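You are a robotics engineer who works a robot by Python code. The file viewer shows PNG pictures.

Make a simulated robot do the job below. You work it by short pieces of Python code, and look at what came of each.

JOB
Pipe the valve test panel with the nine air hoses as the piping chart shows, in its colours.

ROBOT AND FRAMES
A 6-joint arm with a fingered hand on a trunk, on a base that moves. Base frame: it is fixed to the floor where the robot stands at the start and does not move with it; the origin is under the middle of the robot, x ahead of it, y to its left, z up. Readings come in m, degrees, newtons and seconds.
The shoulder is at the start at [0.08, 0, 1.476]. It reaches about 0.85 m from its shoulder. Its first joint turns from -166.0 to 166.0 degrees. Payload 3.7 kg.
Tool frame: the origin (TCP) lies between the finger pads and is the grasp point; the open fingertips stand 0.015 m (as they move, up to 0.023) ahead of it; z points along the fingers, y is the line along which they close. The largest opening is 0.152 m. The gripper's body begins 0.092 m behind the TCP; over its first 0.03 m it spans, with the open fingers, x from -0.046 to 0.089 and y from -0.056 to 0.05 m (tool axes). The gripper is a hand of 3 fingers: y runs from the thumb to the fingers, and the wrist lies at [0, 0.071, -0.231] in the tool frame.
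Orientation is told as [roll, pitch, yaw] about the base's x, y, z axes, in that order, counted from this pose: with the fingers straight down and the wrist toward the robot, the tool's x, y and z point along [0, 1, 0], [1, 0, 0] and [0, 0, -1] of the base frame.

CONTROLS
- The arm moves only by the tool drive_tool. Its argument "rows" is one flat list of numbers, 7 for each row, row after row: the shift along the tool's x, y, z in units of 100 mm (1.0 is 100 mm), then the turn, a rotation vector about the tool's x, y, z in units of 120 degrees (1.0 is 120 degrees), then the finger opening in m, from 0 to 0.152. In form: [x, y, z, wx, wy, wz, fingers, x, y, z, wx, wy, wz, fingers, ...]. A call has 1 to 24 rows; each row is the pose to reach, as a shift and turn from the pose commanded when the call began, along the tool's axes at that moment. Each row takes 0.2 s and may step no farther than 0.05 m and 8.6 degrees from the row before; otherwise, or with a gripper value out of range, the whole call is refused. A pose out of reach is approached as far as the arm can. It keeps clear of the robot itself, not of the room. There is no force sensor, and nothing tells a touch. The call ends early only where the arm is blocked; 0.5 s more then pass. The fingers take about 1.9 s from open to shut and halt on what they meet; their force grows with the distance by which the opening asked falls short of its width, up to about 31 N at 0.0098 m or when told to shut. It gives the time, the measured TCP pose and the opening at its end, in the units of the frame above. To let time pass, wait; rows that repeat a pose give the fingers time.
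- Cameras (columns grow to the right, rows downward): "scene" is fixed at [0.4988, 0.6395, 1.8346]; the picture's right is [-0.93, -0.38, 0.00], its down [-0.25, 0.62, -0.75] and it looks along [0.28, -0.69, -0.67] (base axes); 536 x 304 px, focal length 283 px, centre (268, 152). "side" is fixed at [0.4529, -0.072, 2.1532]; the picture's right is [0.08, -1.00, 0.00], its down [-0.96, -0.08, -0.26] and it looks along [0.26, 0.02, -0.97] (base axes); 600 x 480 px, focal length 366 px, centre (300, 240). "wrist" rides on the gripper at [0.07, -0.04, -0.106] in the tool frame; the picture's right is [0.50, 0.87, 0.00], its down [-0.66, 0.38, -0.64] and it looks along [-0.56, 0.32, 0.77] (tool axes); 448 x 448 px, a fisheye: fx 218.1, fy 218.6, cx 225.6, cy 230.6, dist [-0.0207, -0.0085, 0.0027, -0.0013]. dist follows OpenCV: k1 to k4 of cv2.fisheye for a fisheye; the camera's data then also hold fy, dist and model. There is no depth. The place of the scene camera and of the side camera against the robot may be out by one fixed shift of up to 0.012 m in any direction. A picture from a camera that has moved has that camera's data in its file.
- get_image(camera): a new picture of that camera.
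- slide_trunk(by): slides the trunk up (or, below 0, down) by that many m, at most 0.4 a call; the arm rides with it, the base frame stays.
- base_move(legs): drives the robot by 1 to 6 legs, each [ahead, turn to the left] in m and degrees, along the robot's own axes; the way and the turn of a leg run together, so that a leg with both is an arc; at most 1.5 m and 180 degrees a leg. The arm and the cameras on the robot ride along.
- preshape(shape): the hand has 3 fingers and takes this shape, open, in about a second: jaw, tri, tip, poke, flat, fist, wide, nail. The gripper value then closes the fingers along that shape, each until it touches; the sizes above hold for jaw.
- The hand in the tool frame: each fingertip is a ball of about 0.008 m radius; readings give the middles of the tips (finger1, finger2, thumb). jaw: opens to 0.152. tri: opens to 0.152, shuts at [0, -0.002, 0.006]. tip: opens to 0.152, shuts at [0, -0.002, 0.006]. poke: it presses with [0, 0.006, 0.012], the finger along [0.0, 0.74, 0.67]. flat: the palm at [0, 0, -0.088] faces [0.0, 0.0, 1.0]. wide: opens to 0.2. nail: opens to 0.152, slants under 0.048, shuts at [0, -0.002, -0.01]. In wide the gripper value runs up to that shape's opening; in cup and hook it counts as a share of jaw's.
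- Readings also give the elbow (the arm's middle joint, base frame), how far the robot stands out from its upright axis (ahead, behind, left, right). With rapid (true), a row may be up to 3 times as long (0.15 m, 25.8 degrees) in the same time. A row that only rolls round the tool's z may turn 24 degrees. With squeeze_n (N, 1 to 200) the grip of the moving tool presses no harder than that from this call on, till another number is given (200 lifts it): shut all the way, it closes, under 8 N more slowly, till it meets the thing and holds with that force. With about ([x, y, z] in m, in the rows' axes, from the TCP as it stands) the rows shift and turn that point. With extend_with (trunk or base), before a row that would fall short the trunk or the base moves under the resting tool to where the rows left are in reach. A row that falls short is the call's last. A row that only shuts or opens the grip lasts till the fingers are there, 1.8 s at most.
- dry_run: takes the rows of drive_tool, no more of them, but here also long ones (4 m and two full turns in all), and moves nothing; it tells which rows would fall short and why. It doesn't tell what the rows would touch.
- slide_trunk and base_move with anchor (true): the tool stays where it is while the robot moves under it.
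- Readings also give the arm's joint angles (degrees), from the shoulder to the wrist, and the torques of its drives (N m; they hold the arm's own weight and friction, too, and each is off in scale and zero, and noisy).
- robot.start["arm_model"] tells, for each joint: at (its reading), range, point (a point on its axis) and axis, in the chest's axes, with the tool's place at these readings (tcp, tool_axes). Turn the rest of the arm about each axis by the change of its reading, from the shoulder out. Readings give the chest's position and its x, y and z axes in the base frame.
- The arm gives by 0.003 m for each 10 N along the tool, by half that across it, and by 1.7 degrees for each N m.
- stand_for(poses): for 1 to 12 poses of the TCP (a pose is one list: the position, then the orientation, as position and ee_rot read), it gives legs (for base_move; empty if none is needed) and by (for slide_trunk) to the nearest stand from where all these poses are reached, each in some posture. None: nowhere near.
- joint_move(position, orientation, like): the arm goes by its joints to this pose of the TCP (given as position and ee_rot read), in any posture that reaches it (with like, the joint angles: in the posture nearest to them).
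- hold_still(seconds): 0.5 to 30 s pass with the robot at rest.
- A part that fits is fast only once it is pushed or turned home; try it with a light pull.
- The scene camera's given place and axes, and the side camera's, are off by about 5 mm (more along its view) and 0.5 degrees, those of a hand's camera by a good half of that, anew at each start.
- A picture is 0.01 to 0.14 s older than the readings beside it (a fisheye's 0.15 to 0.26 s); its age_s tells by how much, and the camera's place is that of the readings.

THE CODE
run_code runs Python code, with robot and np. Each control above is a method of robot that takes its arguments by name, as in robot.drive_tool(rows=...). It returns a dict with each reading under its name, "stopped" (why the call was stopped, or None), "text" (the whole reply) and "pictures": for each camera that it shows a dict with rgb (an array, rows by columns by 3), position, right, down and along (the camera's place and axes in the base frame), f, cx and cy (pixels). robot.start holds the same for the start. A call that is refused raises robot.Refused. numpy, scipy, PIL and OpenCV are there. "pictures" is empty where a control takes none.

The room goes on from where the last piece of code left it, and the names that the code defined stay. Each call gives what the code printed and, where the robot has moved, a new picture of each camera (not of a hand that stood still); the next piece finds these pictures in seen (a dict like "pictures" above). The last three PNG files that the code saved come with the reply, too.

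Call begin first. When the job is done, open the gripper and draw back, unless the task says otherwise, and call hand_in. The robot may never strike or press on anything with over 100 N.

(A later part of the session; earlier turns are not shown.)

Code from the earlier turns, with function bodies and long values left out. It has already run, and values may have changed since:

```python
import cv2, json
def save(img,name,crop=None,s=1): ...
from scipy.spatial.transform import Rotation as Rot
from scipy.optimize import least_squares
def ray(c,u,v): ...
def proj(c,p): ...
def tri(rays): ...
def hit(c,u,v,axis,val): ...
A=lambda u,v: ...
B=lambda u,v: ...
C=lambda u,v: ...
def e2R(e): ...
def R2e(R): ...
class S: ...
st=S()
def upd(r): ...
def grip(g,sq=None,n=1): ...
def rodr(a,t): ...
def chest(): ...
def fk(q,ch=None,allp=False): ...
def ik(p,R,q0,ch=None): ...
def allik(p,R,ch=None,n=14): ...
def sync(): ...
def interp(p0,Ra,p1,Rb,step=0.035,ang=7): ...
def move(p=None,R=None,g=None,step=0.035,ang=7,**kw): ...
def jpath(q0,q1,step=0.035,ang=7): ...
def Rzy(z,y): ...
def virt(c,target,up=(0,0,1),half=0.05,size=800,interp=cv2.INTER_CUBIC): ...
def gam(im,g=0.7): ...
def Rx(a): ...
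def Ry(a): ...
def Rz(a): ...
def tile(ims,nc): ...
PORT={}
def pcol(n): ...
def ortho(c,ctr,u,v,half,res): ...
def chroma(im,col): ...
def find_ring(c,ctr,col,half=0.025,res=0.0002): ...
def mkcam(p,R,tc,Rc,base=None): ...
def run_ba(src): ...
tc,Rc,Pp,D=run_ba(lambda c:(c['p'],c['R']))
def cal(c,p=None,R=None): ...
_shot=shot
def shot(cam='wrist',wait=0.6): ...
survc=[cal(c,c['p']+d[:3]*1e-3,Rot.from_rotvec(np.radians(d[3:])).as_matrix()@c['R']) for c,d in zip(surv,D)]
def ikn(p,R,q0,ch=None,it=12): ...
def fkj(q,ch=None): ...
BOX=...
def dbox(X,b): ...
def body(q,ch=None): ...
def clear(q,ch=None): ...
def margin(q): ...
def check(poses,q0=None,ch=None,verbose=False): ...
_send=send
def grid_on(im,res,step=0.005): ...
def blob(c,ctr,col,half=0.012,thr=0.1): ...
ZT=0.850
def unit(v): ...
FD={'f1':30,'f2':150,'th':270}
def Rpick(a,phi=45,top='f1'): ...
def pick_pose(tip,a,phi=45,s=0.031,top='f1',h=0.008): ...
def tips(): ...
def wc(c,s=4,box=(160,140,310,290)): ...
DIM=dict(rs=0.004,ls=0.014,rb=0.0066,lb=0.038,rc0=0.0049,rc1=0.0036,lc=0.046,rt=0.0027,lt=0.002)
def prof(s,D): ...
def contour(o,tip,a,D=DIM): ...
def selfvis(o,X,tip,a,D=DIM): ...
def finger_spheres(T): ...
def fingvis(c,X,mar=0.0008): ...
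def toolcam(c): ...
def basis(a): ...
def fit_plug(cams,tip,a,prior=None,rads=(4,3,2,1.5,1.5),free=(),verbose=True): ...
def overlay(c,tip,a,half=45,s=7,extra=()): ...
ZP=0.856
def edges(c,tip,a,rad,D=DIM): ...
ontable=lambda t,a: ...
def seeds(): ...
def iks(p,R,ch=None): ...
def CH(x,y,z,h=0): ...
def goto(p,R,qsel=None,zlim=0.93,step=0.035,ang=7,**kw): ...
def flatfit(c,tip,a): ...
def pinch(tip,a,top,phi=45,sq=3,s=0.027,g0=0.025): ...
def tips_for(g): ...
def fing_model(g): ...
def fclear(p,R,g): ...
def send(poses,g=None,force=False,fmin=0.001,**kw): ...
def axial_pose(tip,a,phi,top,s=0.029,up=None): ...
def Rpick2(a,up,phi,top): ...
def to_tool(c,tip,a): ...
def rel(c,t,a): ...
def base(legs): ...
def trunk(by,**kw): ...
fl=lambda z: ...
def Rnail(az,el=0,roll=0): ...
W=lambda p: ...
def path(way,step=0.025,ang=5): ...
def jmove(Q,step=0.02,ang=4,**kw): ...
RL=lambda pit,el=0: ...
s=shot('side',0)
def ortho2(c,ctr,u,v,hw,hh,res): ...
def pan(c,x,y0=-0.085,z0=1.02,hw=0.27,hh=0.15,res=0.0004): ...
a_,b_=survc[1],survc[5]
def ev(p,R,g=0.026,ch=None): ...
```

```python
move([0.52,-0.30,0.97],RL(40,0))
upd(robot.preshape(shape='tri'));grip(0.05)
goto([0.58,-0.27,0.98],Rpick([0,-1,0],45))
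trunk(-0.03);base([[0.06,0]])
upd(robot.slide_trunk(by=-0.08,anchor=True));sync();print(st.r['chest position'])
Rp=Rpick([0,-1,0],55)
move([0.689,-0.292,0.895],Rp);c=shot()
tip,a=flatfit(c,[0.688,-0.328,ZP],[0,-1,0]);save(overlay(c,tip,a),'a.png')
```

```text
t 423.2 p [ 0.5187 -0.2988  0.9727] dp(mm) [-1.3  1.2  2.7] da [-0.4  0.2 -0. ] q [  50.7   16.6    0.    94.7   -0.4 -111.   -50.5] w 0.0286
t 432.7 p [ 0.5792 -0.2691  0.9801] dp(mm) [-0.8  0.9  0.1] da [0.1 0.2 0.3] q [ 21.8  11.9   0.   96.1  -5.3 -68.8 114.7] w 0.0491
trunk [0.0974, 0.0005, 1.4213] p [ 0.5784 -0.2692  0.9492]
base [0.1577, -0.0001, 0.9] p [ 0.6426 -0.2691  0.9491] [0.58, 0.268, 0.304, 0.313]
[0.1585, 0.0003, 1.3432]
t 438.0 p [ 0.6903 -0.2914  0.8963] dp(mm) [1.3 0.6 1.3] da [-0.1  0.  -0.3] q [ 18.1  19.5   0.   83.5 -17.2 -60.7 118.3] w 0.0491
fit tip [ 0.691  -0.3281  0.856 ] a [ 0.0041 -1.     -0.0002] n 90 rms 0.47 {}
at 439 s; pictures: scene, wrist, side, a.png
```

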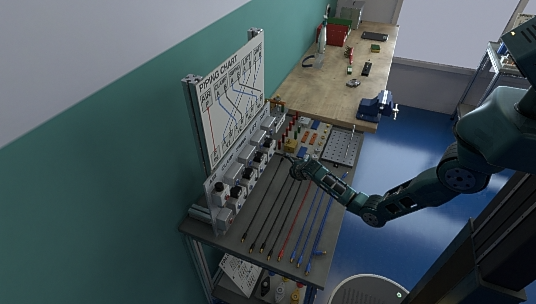

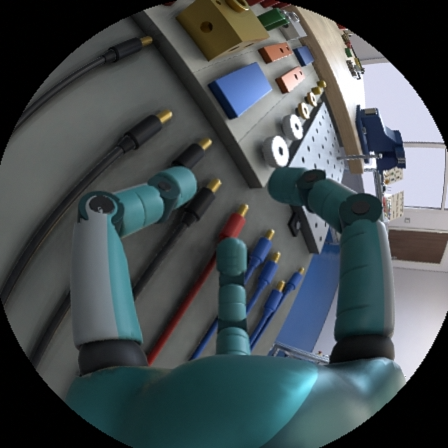

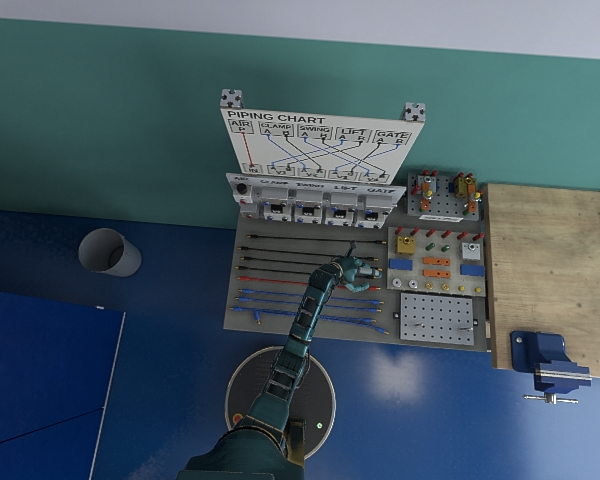

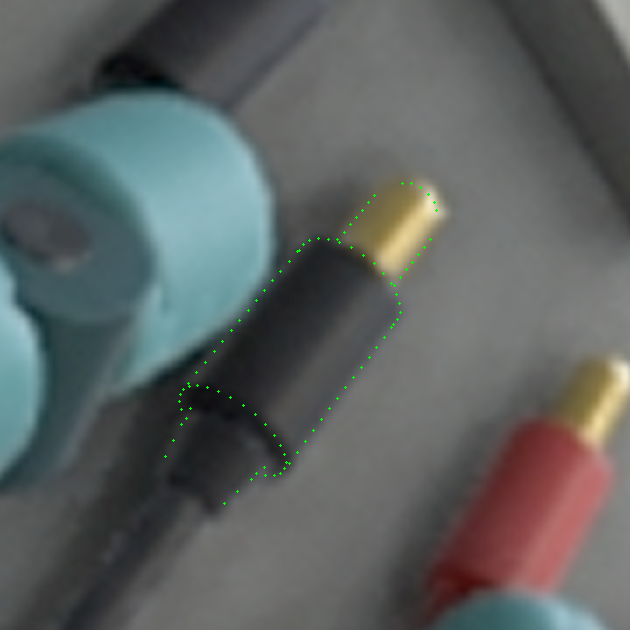

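```python
st.alpha=0.3
__send=_send
def _send(poses,g=None,**kw):
    r=__send(poses,g,**kw)
    if st.alpha:
        st.cp=st.cp+st.alpha*(st.p-st.cp);st.cR=Rot.from_rotvec(st.alpha*Rot.from_matrix(st.R@st.cR.T).as_rotvec()).as_matrix()@st.cR
    return r
def shot(cam='wrist',wait=0.6):
    c=_shot(cam,wait)
    if cam!='wrist': return c
    w=0.3 if st.alpha else 0.6
    p=c['cp']+w*(c['p']-c['cp']);R=Rot.from_rotvec(w*Rot.from_matrix(c['R']@c['cR'].T).as_rotvec()).as_matrix()@c['cR']
    d=mkcam(p,R,tc,Rc,c);d['pr']=c['p'];d['Rr']=c['R'];d['p']=p;d['R']=R;return d
def tq(): return np.array(st.r['joint torques'])
def pinch(tip,a,top,phi=55,sq=4,s=0.029,g0=0.023,side=0.0,z0=None):
    z0=ZP if z0 is None else z0
    a=unit([a[0],a[1],0]);pp,R=pick_pose([tip[0],tip[1],z0],a,phi,s=s,top=top,h=0.010);pp=pp+side*np.cross([0,0,1],a)
    if abs(st.g-g0)>0.003: grip(g0,n=6)
    st.alpha=0.3;move(pp+[0,0,0.018],R,quiet=True)
    c=shot();t1,a1=fit_plug([c],tip,a,prior=lambda t,a:[(t[2]-z0)/3e-5,a[2]/0.001],rads=(3,2,1.5));dd=t1-tip;dd[2]=0
    if np.linalg.norm(dd)<0.004: pp=pp+dd;tip=tip+dd
    st.alpha=0
    move(pp+[0,0,0.007],quiet=True,force=True);T0=tq();d0=(st.p-st.cp)[2]
    for dz in (0.003,0.0,-0.0015,-0.003):
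        move(pp+[0,0,dz],quiet=True,force=True);d=(st.p-st.cp)[2]-d0;dT=tq()-T0;print('  down',dz,round(d*1000,1),dT[[1,3,4,5]].round(1))
        if dT[1]+dT[3]<-3.2: break
    c0=shot();tw,aw=to_tool(c0,tip,a);th,ah=fit_plug([toolcam(c0)],tw,aw,prior=lambda t,a_:[(c0['R']@(t-tw))[2]/5e-4,(c0['R']@a_)[2]/0.005],rads=(3,2,1.5))
    grip(0.0,sq=sq);upd(robot.hold_still(seconds=0.5));print('pinched',st.r['grip_width'],tips())
    return c0,th,ah
c0,th,ah=pinch(tip,a,'f1',side=-0.0005)
L=[overlay(toolcam(c0),th,ah)];c=shot();L.append(overlay(toolcam(c),th,ah))
move(st.cp+[0,0,0.02],step=0.005,force=True);st.alpha=0.3
for w in (0.6,5,15):
    c=shot(wait=w);print(st.r['grip_width'],tips());L.append(overlay(toolcam(c),th,ah))
save(tile(L,3),'a.png')
```

```text
fit tip [ 0.6898 -0.3287  0.856 ] a [ 0.0197 -0.9998 -0.0001] n 43 rms 0.33 {}
  down 0.003 1.3 [ 0.2 -0.5  0.  -0.1]
  down 0.0 2.9 [-0.4 -1.5  0.4 -0. ]
  down -0.0015 4.0 [-1.6 -2.6  0.9 -0.3]
fit tip [0.0048 0.001  0.0318] a [0.5038 0.2581 0.8244] n 68 rms 0.35 {}
pinched 0.0089 [[4.9, 2.7, 6.9], [-13.6, 7.9, 6.0], [0.3, -14.9, 5.9]]
t 448.5 p [ 0.6896 -0.2988  0.8885] dp(mm) [0.4 0.8 0.2] da [ 0.2 -0.1  0.1] q [ 19.3  19.4   0.   81.9 -16.  -58.5 116.9] w 0.0
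0.0 [[5.4, 3.7, 7.3], [-8.6, 4.1, 6.9], [-0.7, -9.0, 7.3]]
0.0 [[5.4, 3.7, 7.3], [-8.6, 4.1, 6.9], [-0.7, -9.0, 7.3]]
0.0 [[5.4, 3.7, 7.3], [-8.6, 4.1, 6.9], [-0.7, -9.0, 7.3]]
at 469 s; pictures: scene, wrist, side, a.png
```

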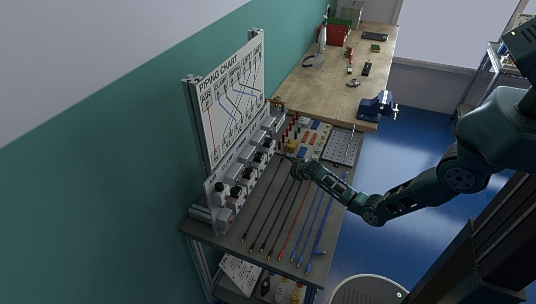

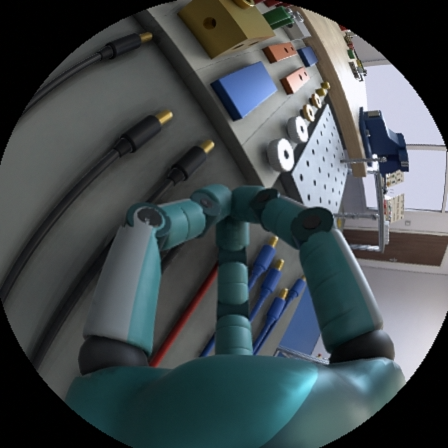

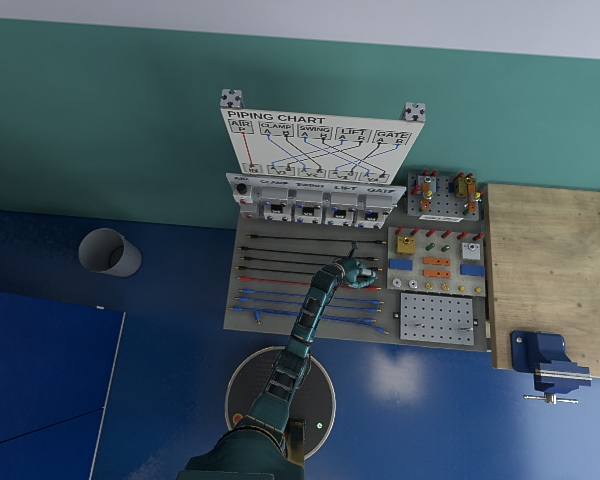

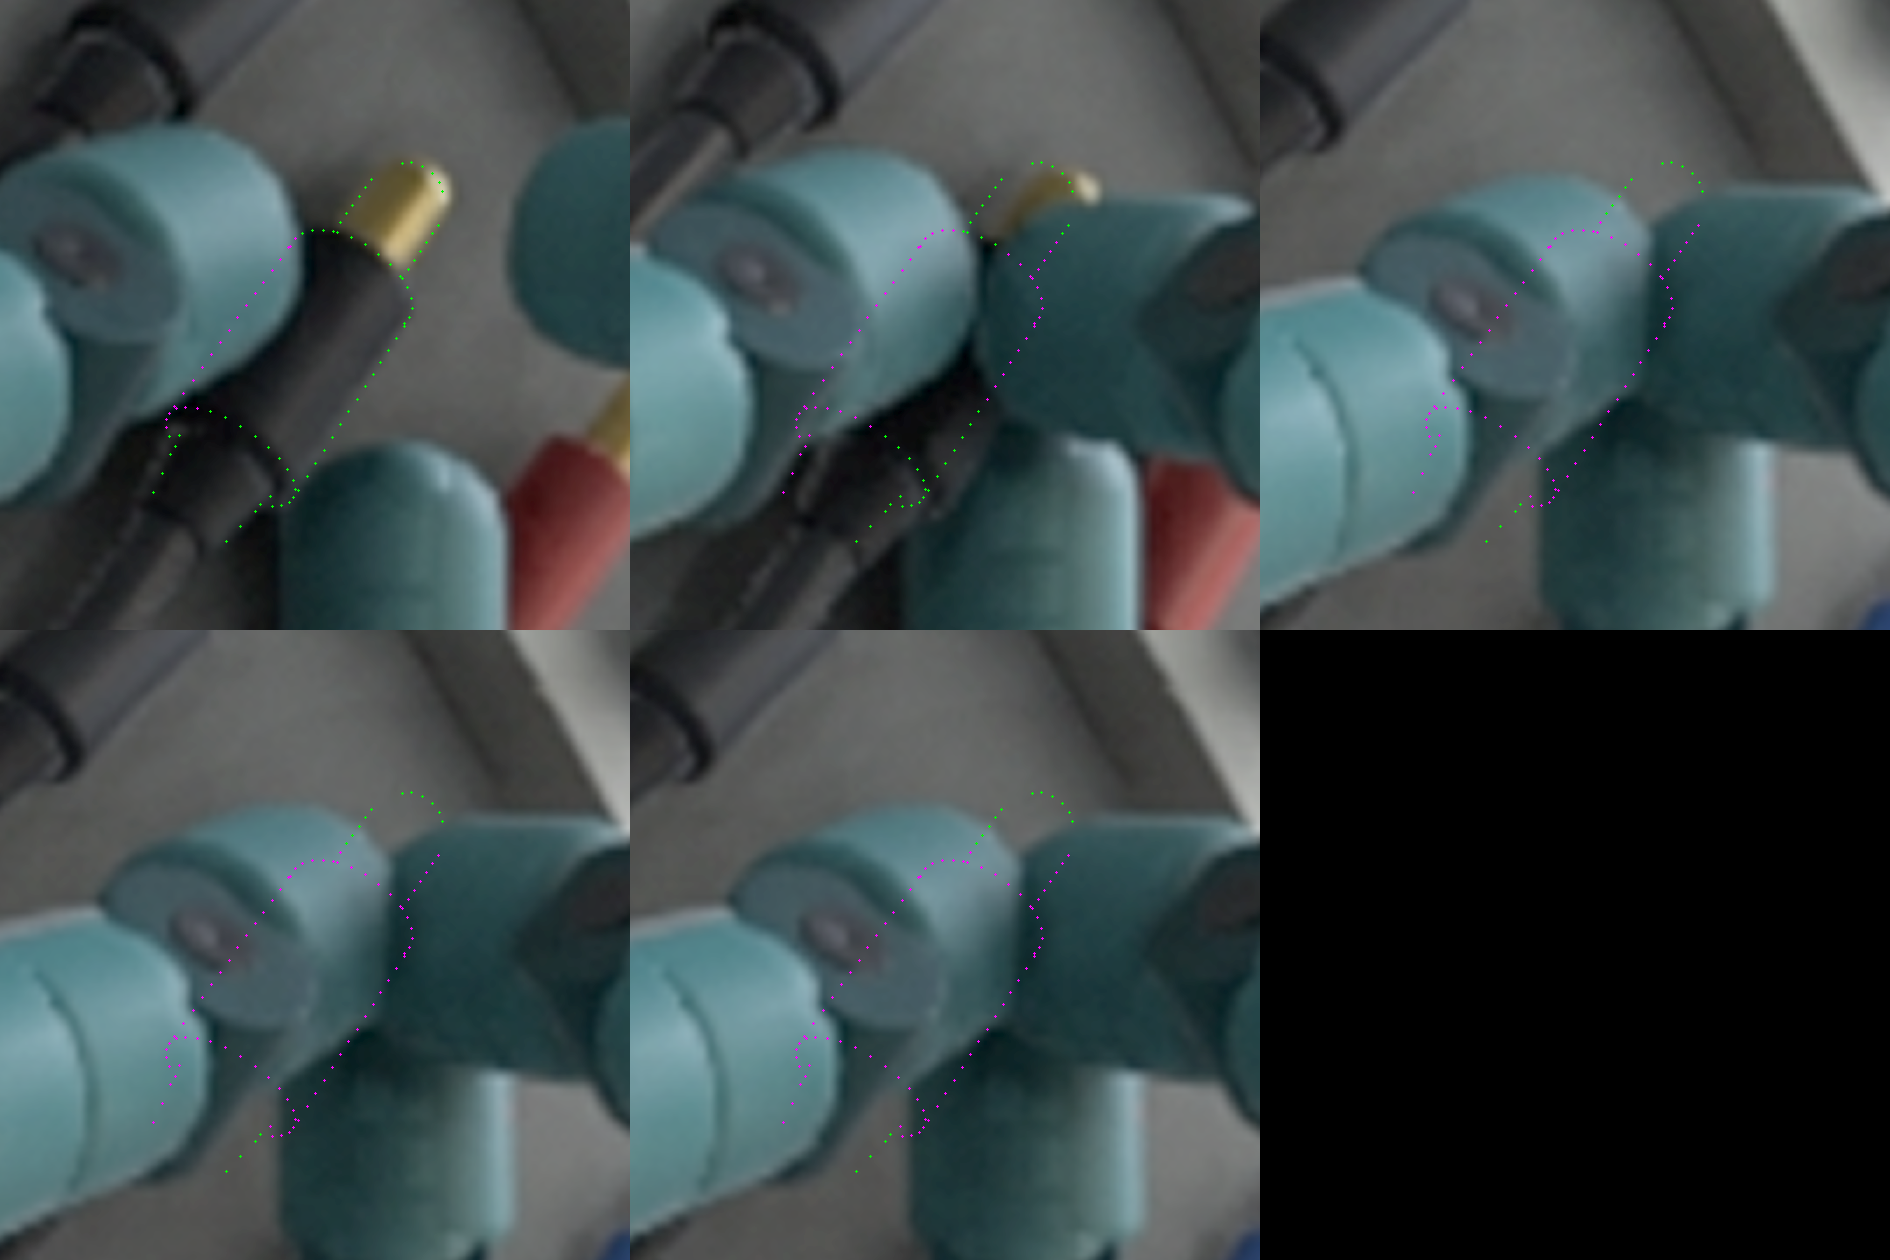

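```python
move(st.cp+[0,0.02,0.08]);grip(0.045)
Rt=Rpick([0,1,0],40,'th')
print(ev(np.array([0.69,0.14,0.90]),Rt),ev(np.array([0.69,0.215,0.85]),Rpick([0,.89,-.45],52,'th')))
goto([0.68,0.12,0.98],Rt)
move([0.688,0.145,0.895]);c=shot()
tip,a=flatfit(c,[0.689,0.179,ZP],[0,1,0]);save(overlay(c,tip,a),'a.png')
```

```text
t 470.1 p [ 0.689  -0.2797  0.9681] dp(mm) [-0.2 -0.1 -0.2] da [ 0.1 -0.1  0.2] q [ 16.5  21.2   0.   96.8 -15.9 -75.3 114.5] w 0.0
[([9, 28, 0, 64, 80, -98, 91], 0.074, 'air')] [([-6, 28, 0, 64, 65, -85, 94], 0.049, 'table')]
rejected [  11.   28.    0.   82.   84. -103.  108.] {'ok': np.True_, 'margin': np.float64(11.6), 'clear': (np.float64(0.047), 'sol'), 'jstep': np.float64(6.1), 'q': array([  11.3,   27.7,    0. ,   82.2,   84.1, -103.4,  108.2])} 0.8931999658755354 0.7304599404132694
Traceback (most recent call last):
  File "code62", line 5, in <module>
    goto([0.68,0.12,0.98],Rt)
    ~~~~^^^^^^^^^^^^^^^^^^^^^
  File "code30", line 11, in goto
    raise RuntimeError('no path')
RuntimeError: no path
at 471 s; pictures: scene, wrist, side
```

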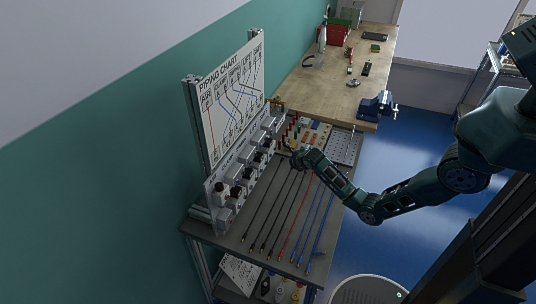

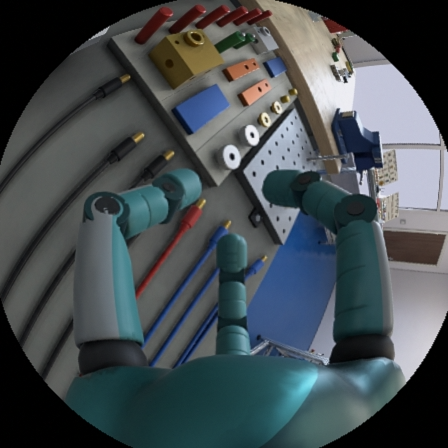

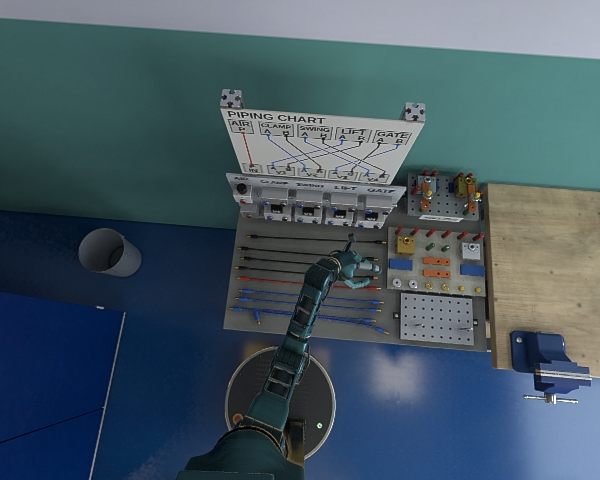

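```python
def plan(p,R,qsel=None,step=0.03,ang=6,cmin=0.012):
    p=np.array(p,float);sol=iks(p,R);sol.sort(key=lambda q:np.abs(q-(st.q if qsel is None else qsel)).sum());why=[]
    gg=max(st.r['grip_width'],0.013);c0=min(clear(st.q)[0],fclear(st.cp,st.cR,gg)[0])
    for q in sol:
        c1=min(clear(q)[0],fclear(p,R,gg)[0]);need=min(cmin,c0-0.002,c1-0.002)
        L=jpath(st.q,q,step,ang);n=len(L)-1;dR=Rot.from_matrix(st.cR@L[0][1].T).as_rotvec();d0=st.cp-L[0][0]
        for mix,lift in ((1,0),(0.5,0),(1,0.05),(0.5,0.05),(0,0.05),(0,0.1)):
            ps=[]
            for k in range(1,n+1):
                w=k/n;lin=st.cp+(p-st.cp)*w
                ps.append((mix*lin+(1-mix)*(L[k][0]+d0*(1-w))+[0,0,lift*np.sin(np.pi*w)],Rot.from_rotvec(dR*(1-w)).as_matrix()@L[k][1]))
            if min(x[0][2] for x in ps)<min(p[2],st.cp[2])-0.01: continue
            ps=path(ps,step*1.4,ang*1.3);ck=check(ps)
            if ck['ok'] and ck['clear'][0]>need and np.abs(ck['q']-q).max()<5 and min(fclear(x[0],x[1],gg)[0] for x in ps)>need: return ps
            why.append((mix,lift,ck))
    raise RuntimeError('no path '+str(sol)+str(why[:3]))
def goto(p,R,qsel=None,step=0.03,ang=6,**kw): return send(plan(p,R,qsel,step,ang),**kw)
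goto([0.68,0.12,0.98],Rt)
move([0.688,0.145,0.895]);c=shot()
tip,a=flatfit(c,[0.689,0.179,ZP],[0,1,0]);save(overlay(c,tip,a),'a.png')
```

```text
t 475.7 p [0.6818 0.1191 0.9795] dp(mm) [ 1.8 -0.9 -0.5] da [-0.1 -0.1 -0.3] q [  11.1   28.     0.    81.3   83.9 -103.1  107.7] w 0.0444
t 476.9 p [0.6884 0.146  0.8949] dp(mm) [ 0.4  1.  -0.1] da [ 0.   0.  -0.1] q [  7.7  27.8   0.   63.1  80.  -97.1  89.6] w 0.0444
fit tip [0.6872 0.1789 0.856 ] a [-0.0079  1.     -0.0001] n 90 rms 0.31 {}
at 477 s; pictures: scene, wrist, side, a.png
```

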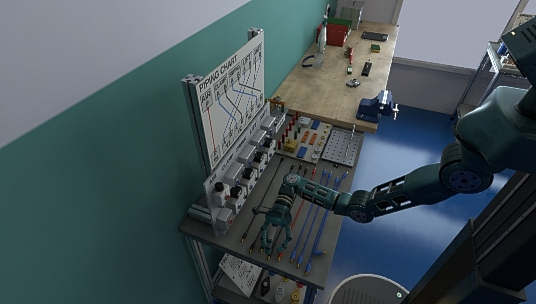

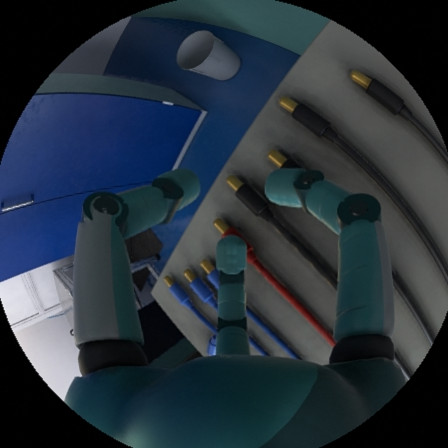

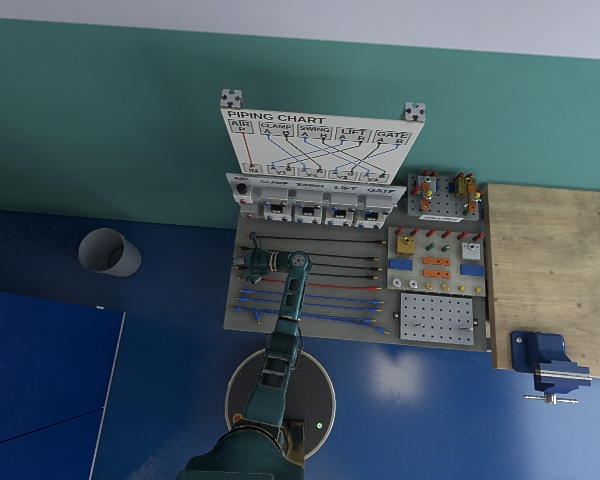

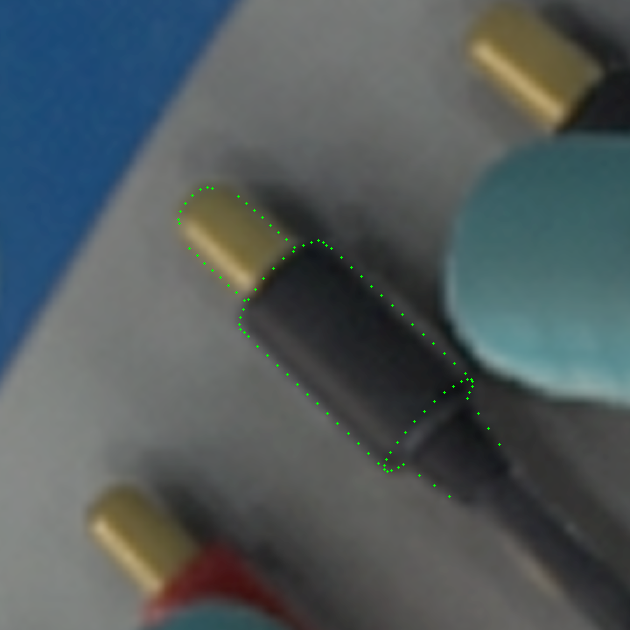

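```python
def drag_left(tip,a,x_to=None,y_tip=0.244,side=0.0,phi=40):
    c0,th,ah=pinch(tip,a,'th',phi=phi,sq=3,s=0.027,side=side)
    t0=st.cp+st.cR@th;d=np.array([0 if x_to is None else x_to-t0[0],y_tip-t0[1],0])
    move(st.cp+[0,0,0.004],step=0.002,force=True,quiet=True);move(st.cp+d,step=0.012,force=True,quiet=True)
    c1=shot();print('dragged',st.r['grip_width'],tips())
    st.alpha=0.3;grip(0.045,n=3);return t0+d,c1
te,c1=drag_left(tip,a)
ca=shot()
move(st.cp+[0.005,0.035,0.012],Rpick([0,1,0],22,'th'));cb=shot()
tip,a=fit_plug([ca,cb],te+[0,-0.002,-0.021],[0,0.9,-0.44],rads=(6,4,3,2,1.5))
save(tile([overlay(x,tip,a) for x in (c1,ca,cb)],3),'a.png')
```

```text
fit tip [0.6883 0.1787 0.856 ] a [-0.0145  0.9999 -0.    ] n 58 rms 0.25 {}
  down 0.003 3.4 [-1.2 -1.5 -1.   0.3]
  down 0.0 6.9 [-4.  -2.7 -1.9  0.2]
fit tip [-0.0005 -0.0076  0.0297] a [ 0.0405 -0.7627  0.6455] n 67 rms 0.42 {}
pinched 0.0 [[11.0, 5.5, 5.6], [-10.3, 6.0, 6.7], [0.3, -5.3, 6.1]]
dragged 0.0 [[11.0, 5.5, 5.6], [-10.1, 4.2, 6.7], [0.3, -5.3, 6.1]]
t 492.2 p [0.6935 0.2549 0.8862] dp(mm) [0.  0.8 0.8] da [ 0.2  0.2 -0.2] q [-12.   30.3   0.   69.2  60.3 -83.5 104.5] w 0.0444
fit tip [0.6876 0.2423 0.8307] a [-0.0469  0.89   -0.4536] n 180 rms 0.47 {}
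at 493 s; pictures: scene, wrist, side, a.png
```

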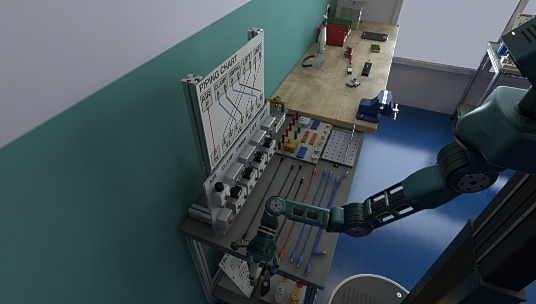

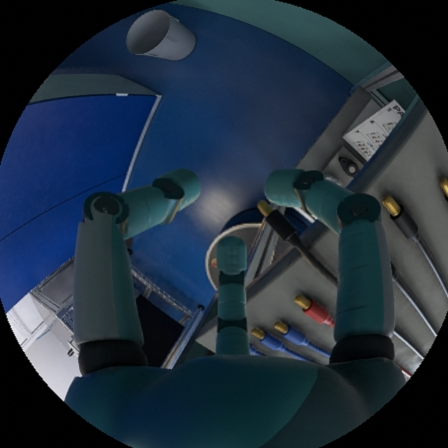

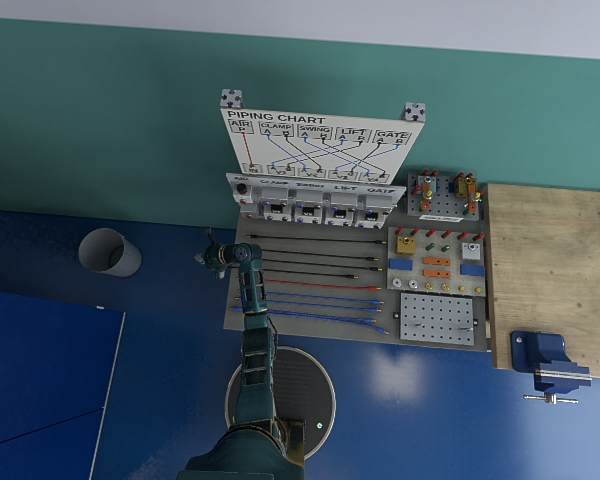

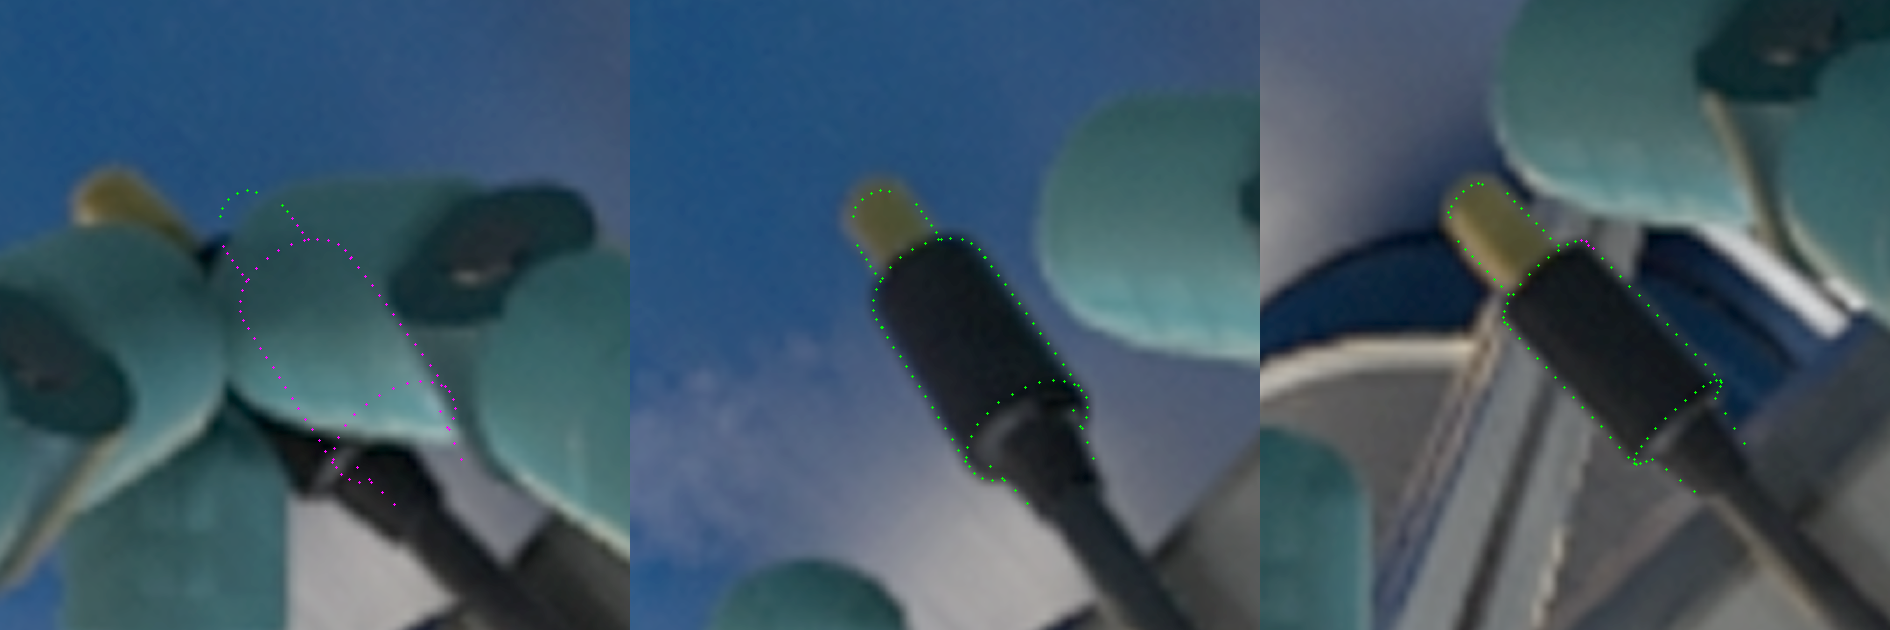

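```python
def edge_pose(tip,a,phi,top,sp=0.030,g=0.024,cl=-0.0005,up=None,rc=0.0150):
    a=unit(a);upv=np.array([0,0,1.]) if up is None else np.array(up,float);upv=unit(upv-a*(upv@a));R=Rpick2(a,upv,phi,top)
    c_,s_=np.cos(np.radians(phi)),np.sin(np.radians(phi))
    ctr=np.array(tip)-a*(sp-0.5*rc*c_);p=ctr-0.0055*R[:,2];k=0
    while fclear(p+upv*k,R,g)[0]<cl: k+=0.00025
    return p+upv*k,R,dict(off=round(k*1000,1),pair_depth=round((0.5*rc*s_-k)*1000,1),top_station=round((sp-1.5*rc*c_)*1000,1))
for sp in (0.028,0.031):
    for phi in (50,55,60,65,70): print(sp,phi,edge_pose(tip,a,phi,'th',sp)[2])
```

```text
0.028 50 {'off': 5.0, 'pair_depth': np.float64(0.7), 'top_station': np.float64(13.5)}
0.028 55 {'off': 7.5, 'pair_depth': np.float64(-1.4), 'top_station': np.float64(15.1)}
0.028 60 {'off': 9.5, 'pair_depth': np.float64(-3.0), 'top_station': np.float64(16.8)}
0.028 65 {'off': 11.8, 'pair_depth': np.float64(-5.0), 'top_station': np.float64(18.5)}
0.028 70 {'off': 14.0, 'pair_depth': np.float64(-7.0), 'top_station': np.float64(20.3)}
0.031 50 {'off': 6.8, 'pair_depth': np.float64(-1.0), 'top_station': np.float64(16.5)}
0.031 55 {'off': 8.8, 'pair_depth': np.float64(-2.6), 'top_station': np.float64(18.1)}
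0.031 60 {'off': 10.3, 'pair_depth': np.float64(-3.8), 'top_station': np.float64(19.7)}
0.031 65 {'off': 12.0, 'pair_depth': np.float64(-5.2), 'top_station': np.float64(21.5)}
0.031 70 {'off': 13.5, 'pair_depth': np.float64(-6.5), 'top_station': np.float64(23.3)}
at 493 s; pictures: none, as the robot has not moved
```

```python
p,R,inf=edge_pose(tip,a,47,'th',0.029,0.024,-0.0025);print(inf)
upv=unit(np.array([0,0,1.])-a*a[2])
grip(0.026,n=6)
move(p+upv*0.018,R,quiet=True);c=shot()
t1,a1=fit_plug([ca,cb,c],tip,a,rads=(2,1.5))
st.alpha=0;T0=tq()
for k in (0.008,0.004,0.002,0.0,-0.0015):
    move(p+upv*k,force=True,quiet=True);dT=tq()-T0;print(k,((st.p-st.cp)*1000).round(1),dT[[1,3,4,5]].round(1))
    if dT[1]+dT[3]<-3: break
c0=shot();th,ah=to_tool(c0,tip,a);th,ah=fit_plug([toolcam(c0)],th,ah,prior=lambda t,a_,t0=th,a0=ah:np.r_[(t-t0)/0.0015,(a_-a0)/0.05],rads=(3,2,1.5));print(rel(c0,th,ah))
L=[overlay(toolcam(c0),th,ah)]
grip(0.0,sq=5);c1=shot();print(st.r['grip_width'],tips());L.append(overlay(toolcam(c1),th,ah))
move(st.cp+[0,0,0.012],step=0.004,force=True);c2=shot();print(st.r['grip_width'],tips());L.append(overlay(toolcam(c2),th,ah))
for sq in (10,20,30):
    grip(0.0,sq=sq,n=2);c3=shot(wait=2);print(sq,st.r['grip_width'],tips());L.append(overlay(toolcam(c3),th,ah))
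save(tile(L,3),'a.png')
```

```text
{'off': 1.8, 'pair_depth': np.float64(3.7), 'top_station': np.float64(13.7)}
fit tip [0.6876 0.2424 0.8308] a [-0.0416  0.8946 -0.4449] n 252 rms 0.51 {}
0.008 [ 1.6 -0.7  0.3] [-0.3  0.2 -0.  -0. ]
0.004 [-0.2  2.1  2.2] [-1.3 -1.  -1.1  0. ]
0.002 [-0.4  2.   3.2] [-2.5 -1.9 -1.7 -0.1]
fit tip [ 0.0009 -0.0116  0.0247] a [ 0.0006 -0.6825  0.7309] n 89 rms 0.58 {}
[(np.float64(29.4), np.float64(17.6), [17.1, 3.1, 2.9]), (np.float64(28.4), np.float64(18.5), [-18.3, 2.1, 2.0]), (np.float64(6.9), np.float64(19.4), [-1.0, -14.1, -13.2])]
0.0078 [[14.0, 8.0, 6.6], [-11.8, 6.0, 4.9], [0.4, -4.8, 3.6]]
t 501.7 p [0.6888 0.222  0.8607] dp(mm) [ 0.1  1.2 -1.3] da [-0.1  0.1  0.1] q [ -8.8  29.9   0.   65.7  59.5 -87.6  97.9] w 0.0072
0.0077 [[14.0, 8.0, 6.6], [-11.8, 6.0, 4.9], [0.2, -5.9, 5.6]]
10 0.0072 [[11.5, 7.4, 5.0], [-9.9, 6.4, 5.2], [0.2, -3.0, 3.1]]
20 0.0071 [[11.5, 6.0, 4.2], [-9.9, 6.4, 5.2], [0.4, 1.0, 0.7]]
30 0.0001 [[9.8, 6.3, 8.3], [-10.5, 4.6, 8.2], [0.0, 1.0, 2.3]]
at 511 s; pictures: scene, wrist, side, a.png
```

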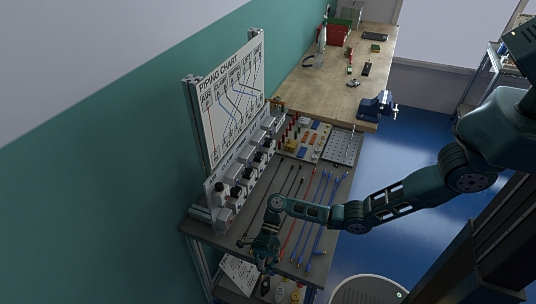

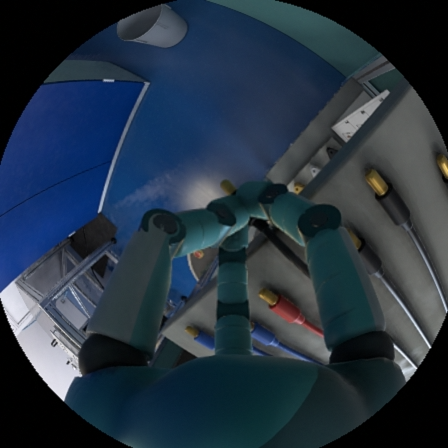

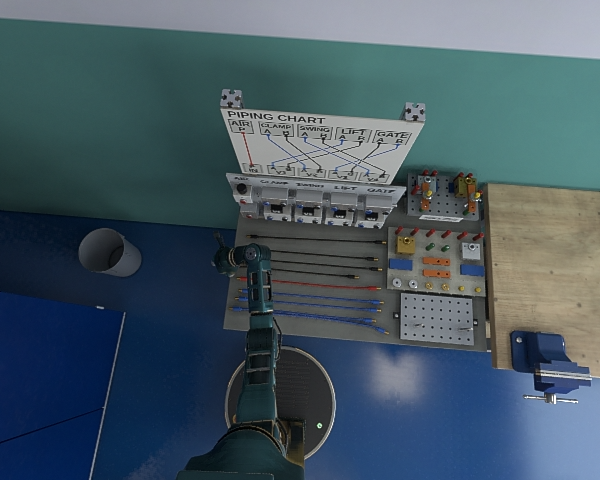

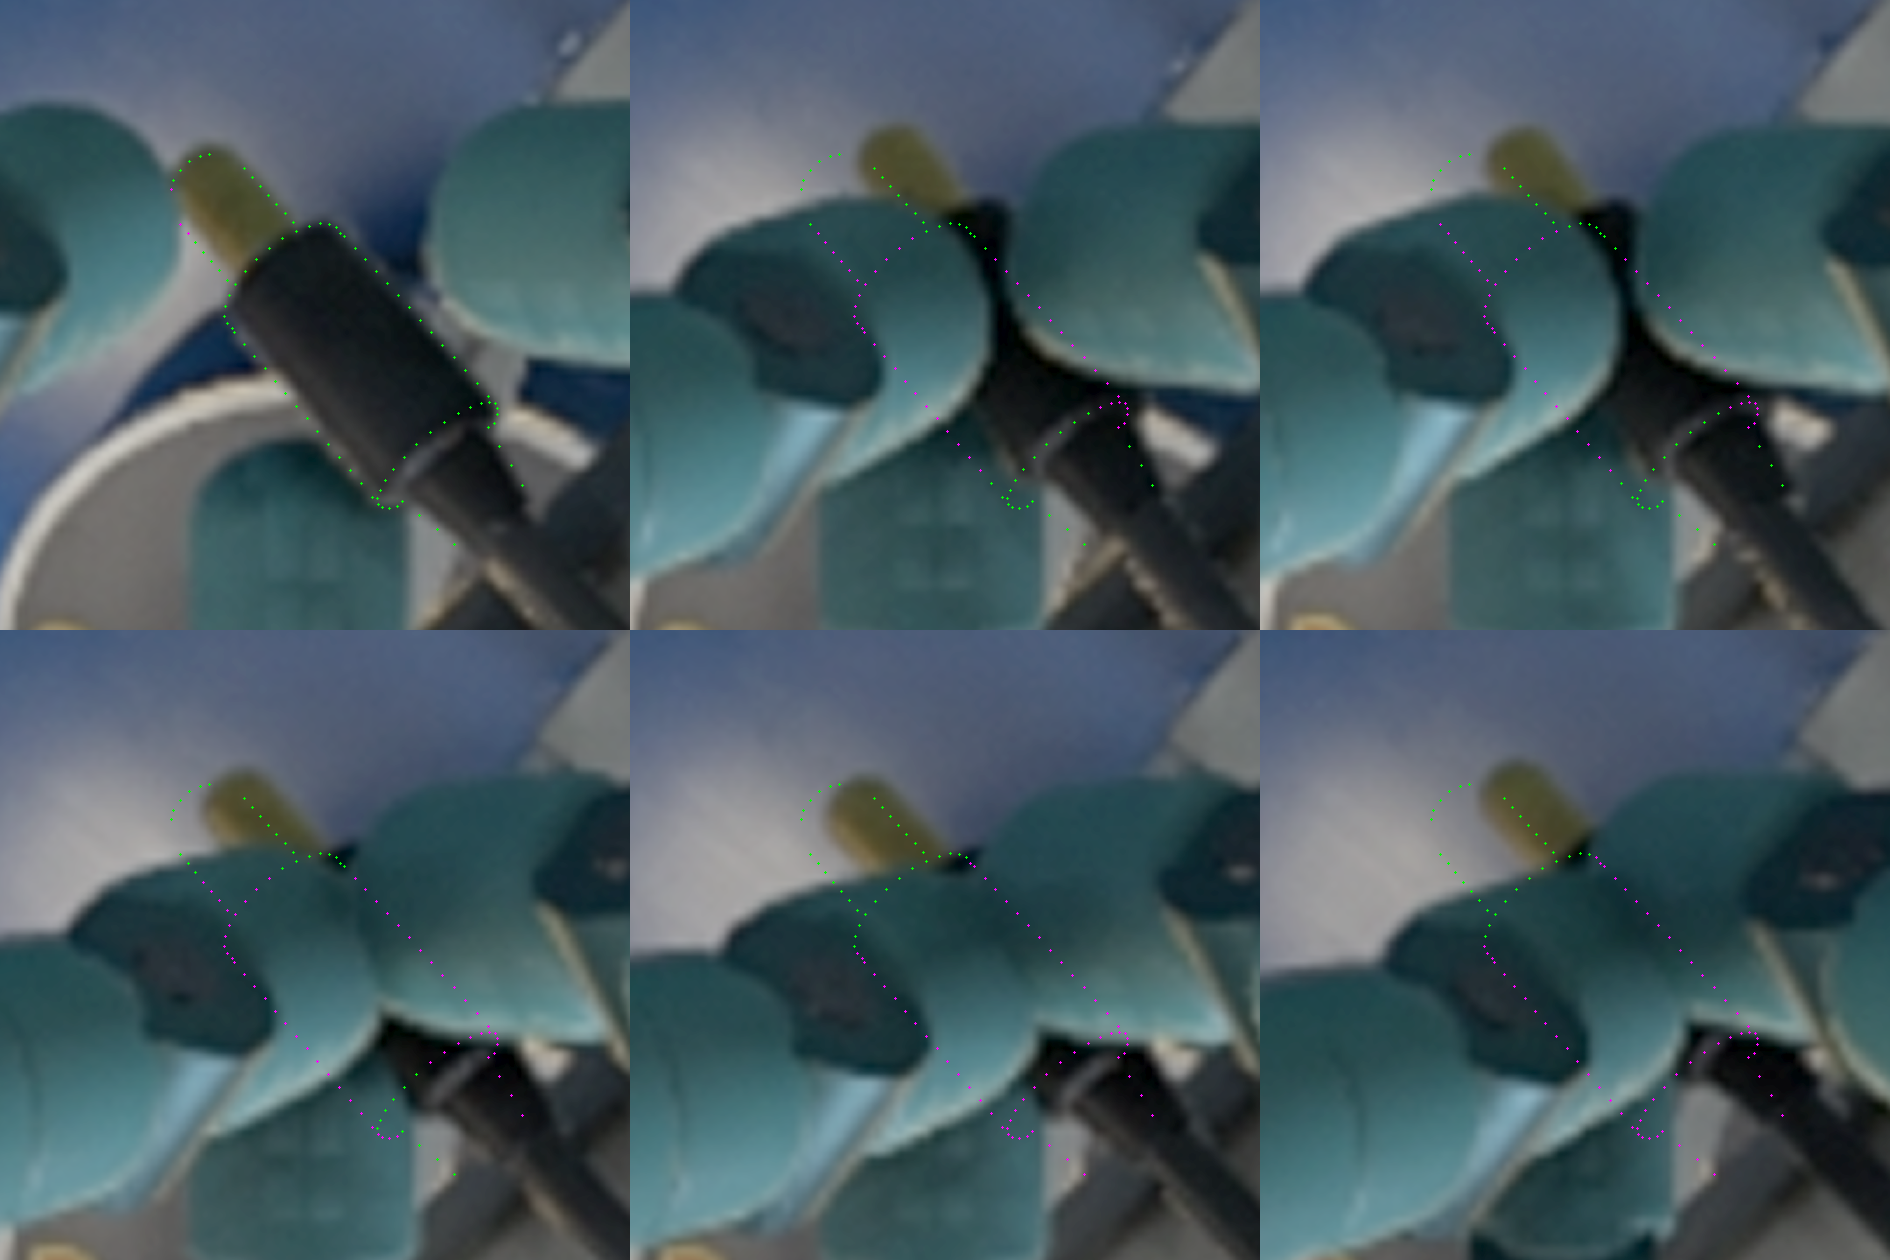

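```python
st.alpha=0.3
def inhand(c,t0,a0,sx=0.0006,sa=0.035,st_=0.004,rads=(5,4,3,2,1.5,1.5),top='th'):
    ct=toolcam(c);T=c['tips'];pr={'th':(0,1),'f1':(1,2),'f2':(0,2)}[top];mid=(T[pr[0]]+T[pr[1]])/2
    w=Rz(FD[top])@np.array([0,1.,0]);wm=0.5*(mid@w)
    def prior(t,a):
        s=(t-mid)@a;X=t-a*s
        return np.r_[(X@w-wm)/sx,(a@w)/sa,(t-t0)/st_,(a-a0)/0.15]
    return fit_plug([ct],t0,a0,prior=prior,rads=rads)
move(st.cp+[0,0.0,0.03],step=0.01);ca=shot();print(tips())
move(st.cp+[0,-0.04,0.03],Rpick([0,1,0],47,'th'),step=0.012,ang=4);cb=shot();print(tips())
t1,a1=inhand(ca,th+[0,0.003,0.004],ah);t2,a2=inhand(cb,t1,a1);print(rel(cb,t2,a2))
save(tile([overlay(toolcam(ca),t1,a1),overlay(toolcam(cb),t2,a2)],2),'a.png')
```

```text
t 513.9 p [0.689  0.221  0.8931] dp(mm) [0.3 0.2 1.1] da [-0.1  0.1  0.1] q [ -8.8  30.    0.   72.1  59.5 -90.9 103.5] w 0.0001
[[9.8, 6.3, 8.3], [-10.5, 4.6, 8.2], [0.0, 1.0, 2.3]]
t 516.6 p [0.6882 0.181  0.9223] dp(mm) [-0.6  0.1 -0.1] da [-0. -0.  0.] q [  5.2  27.4   0.   64.5  87.1 -94.8  91.7] w 0.0001
[[9.8, 6.3, 8.3], [-8.6, 5.5, 7.2], [0.0, 1.0, 2.3]]
fit tip [-0.0041 -0.0039  0.0442] a [-0.0069 -0.6836  0.7298] n 29 rms 0.53 {}
fit tip [-0.0079 -0.0024  0.0512] a [-0.0834 -0.7474  0.6591] n 32 rms 0.6 {}
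[(np.float64(36.3), np.float64(30.2), [14.7, -18.4, -19.0]), (np.float64(34.9), np.float64(28.0), [-3.6, -18.1, -21.0]), (np.float64(35.4), np.float64(34.7), [5.0, -23.0, -25.5])]
at 517 s; pictures: scene, wrist, side, a.png
```

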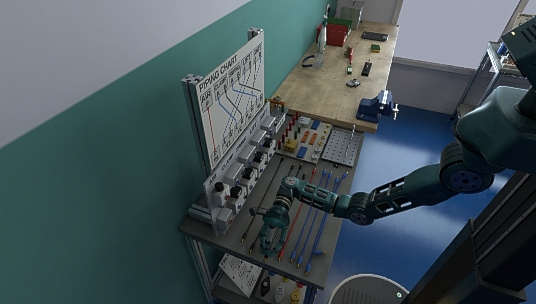

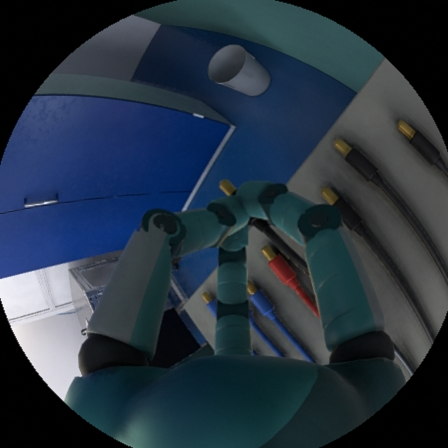

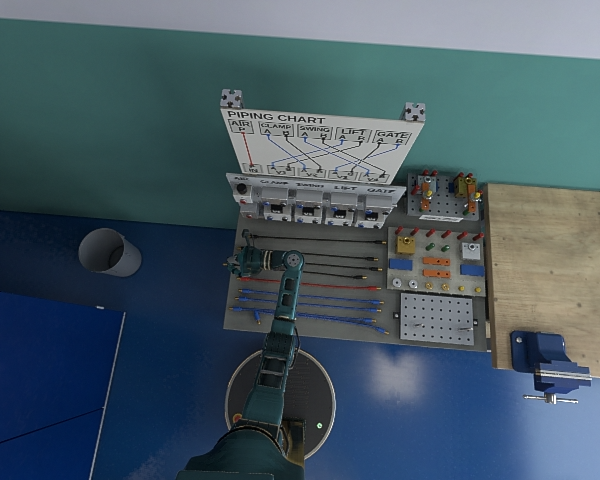

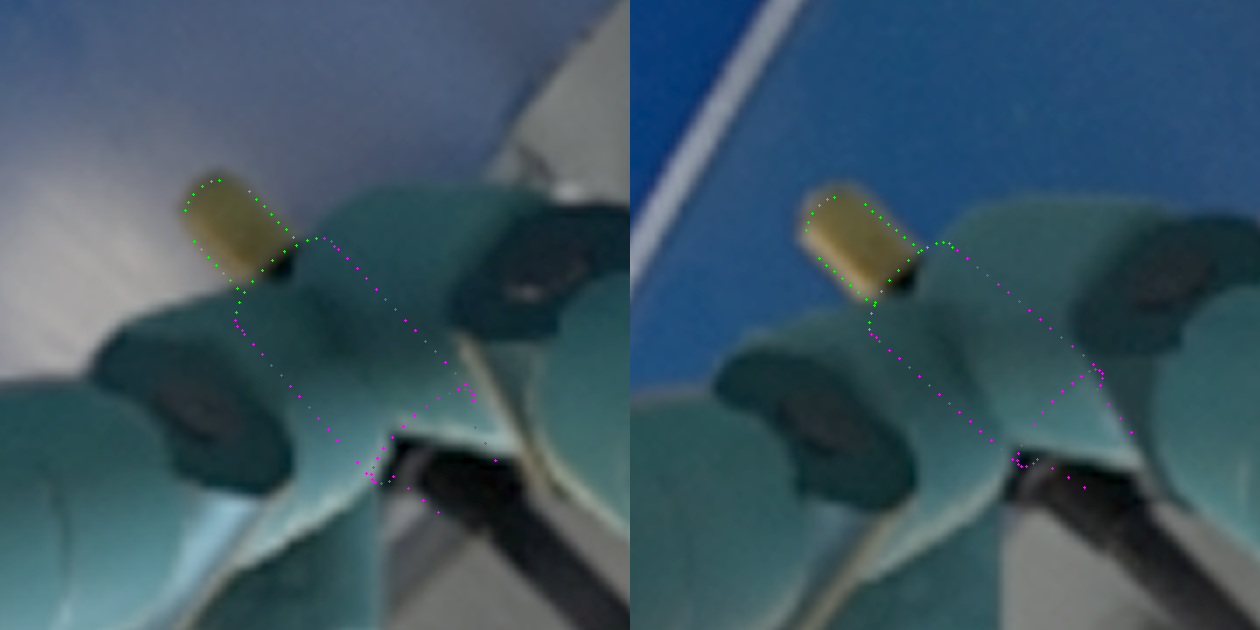

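```python
def fit_plug(cams,tip,a,prior=None,rads=(4,3,2,1.5,1.5),verbose=True,kp=None):
    tip=np.array(tip,float);a=unit(a);D=DIM;bias=np.zeros(2)
    for rad in rads:
        E=[edges(c,tip,a,rad,D) for c in cams];e1,e2=basis(a);t0,a0=tip,a
        stem=[-(contour(c['position'],tip,a)[0]-tip)@a<D['ls']-1e-4 for c in cams];side=[contour(c['position'],tip,a)[2]==0 for c in cams]
        def un(x):
            aa=unit(a0+e1*x[3]*0.02+e2*x[4]*0.02);return t0-a0*0.02+x[:3]*1e-3+aa*0.02,aa
        def f(x):
            t,aa=un(x);r=[]
            for c,(ok,q,nn,w),sm,sd in zip(cams,E,stem,side):
                X=contour(c['position'],t,aa,D)[0];e=((proj(c,X)-q)*nn).sum(1)+np.where(sd,np.where(sm,x[5],x[6]),0)
                e=(e*w)[ok]/0.6;r.append(np.sign(e)*np.sqrt(np.log1p(e*e*2)/2))
            if prior: r.append(np.ravel(prior(t,aa)))
            r.append(x[:5]*0.02);r.append(x[5:]/0.3);return np.concatenate(r)
        s=least_squares(f,np.r_[np.zeros(5),bias],max_nfev=15);tip,a=un(s.x);bias=s.x[5:]
    n=sum(e[0].sum() for e in E)
    if verbose: print('fit tip',tip,'a',a,'n',n,'rms',round(float(np.sqrt(np.mean(s.fun[:n]**2)))*0.6,2),'bias',bias.round(2))
    return tip,a
t1,a1=inhand(ca,th+[0,0.003,0.003],ah);t2,a2=inhand(cb,t1,a1);print(rel(cb,t2,a2))
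save(tile([overlay(toolcam(ca),t1,a1),overlay(toolcam(cb),t2,a2)],2),'a.png')
```

```text
fit tip [ 0.0002 -0.0059  0.0352] a [ 0.0061 -0.6331  0.774 ] n 27 rms 0.3 bias [-0.53  0.  ]
fit tip [-0.0004 -0.0057  0.036 ] a [-0.0176 -0.646   0.7631] n 28 rms 0.32 bias [-0.7  0. ]
[(np.float64(29.1), np.float64(13.1), [9.7, -6.8, -5.5]), (np.float64(29.1), np.float64(13.3), [-8.7, -7.6, -6.6]), (np.float64(30.1), np.float64(16.7), [-0.1, -12.7, -10.8])]
at 517 s; pictures: a.png
```

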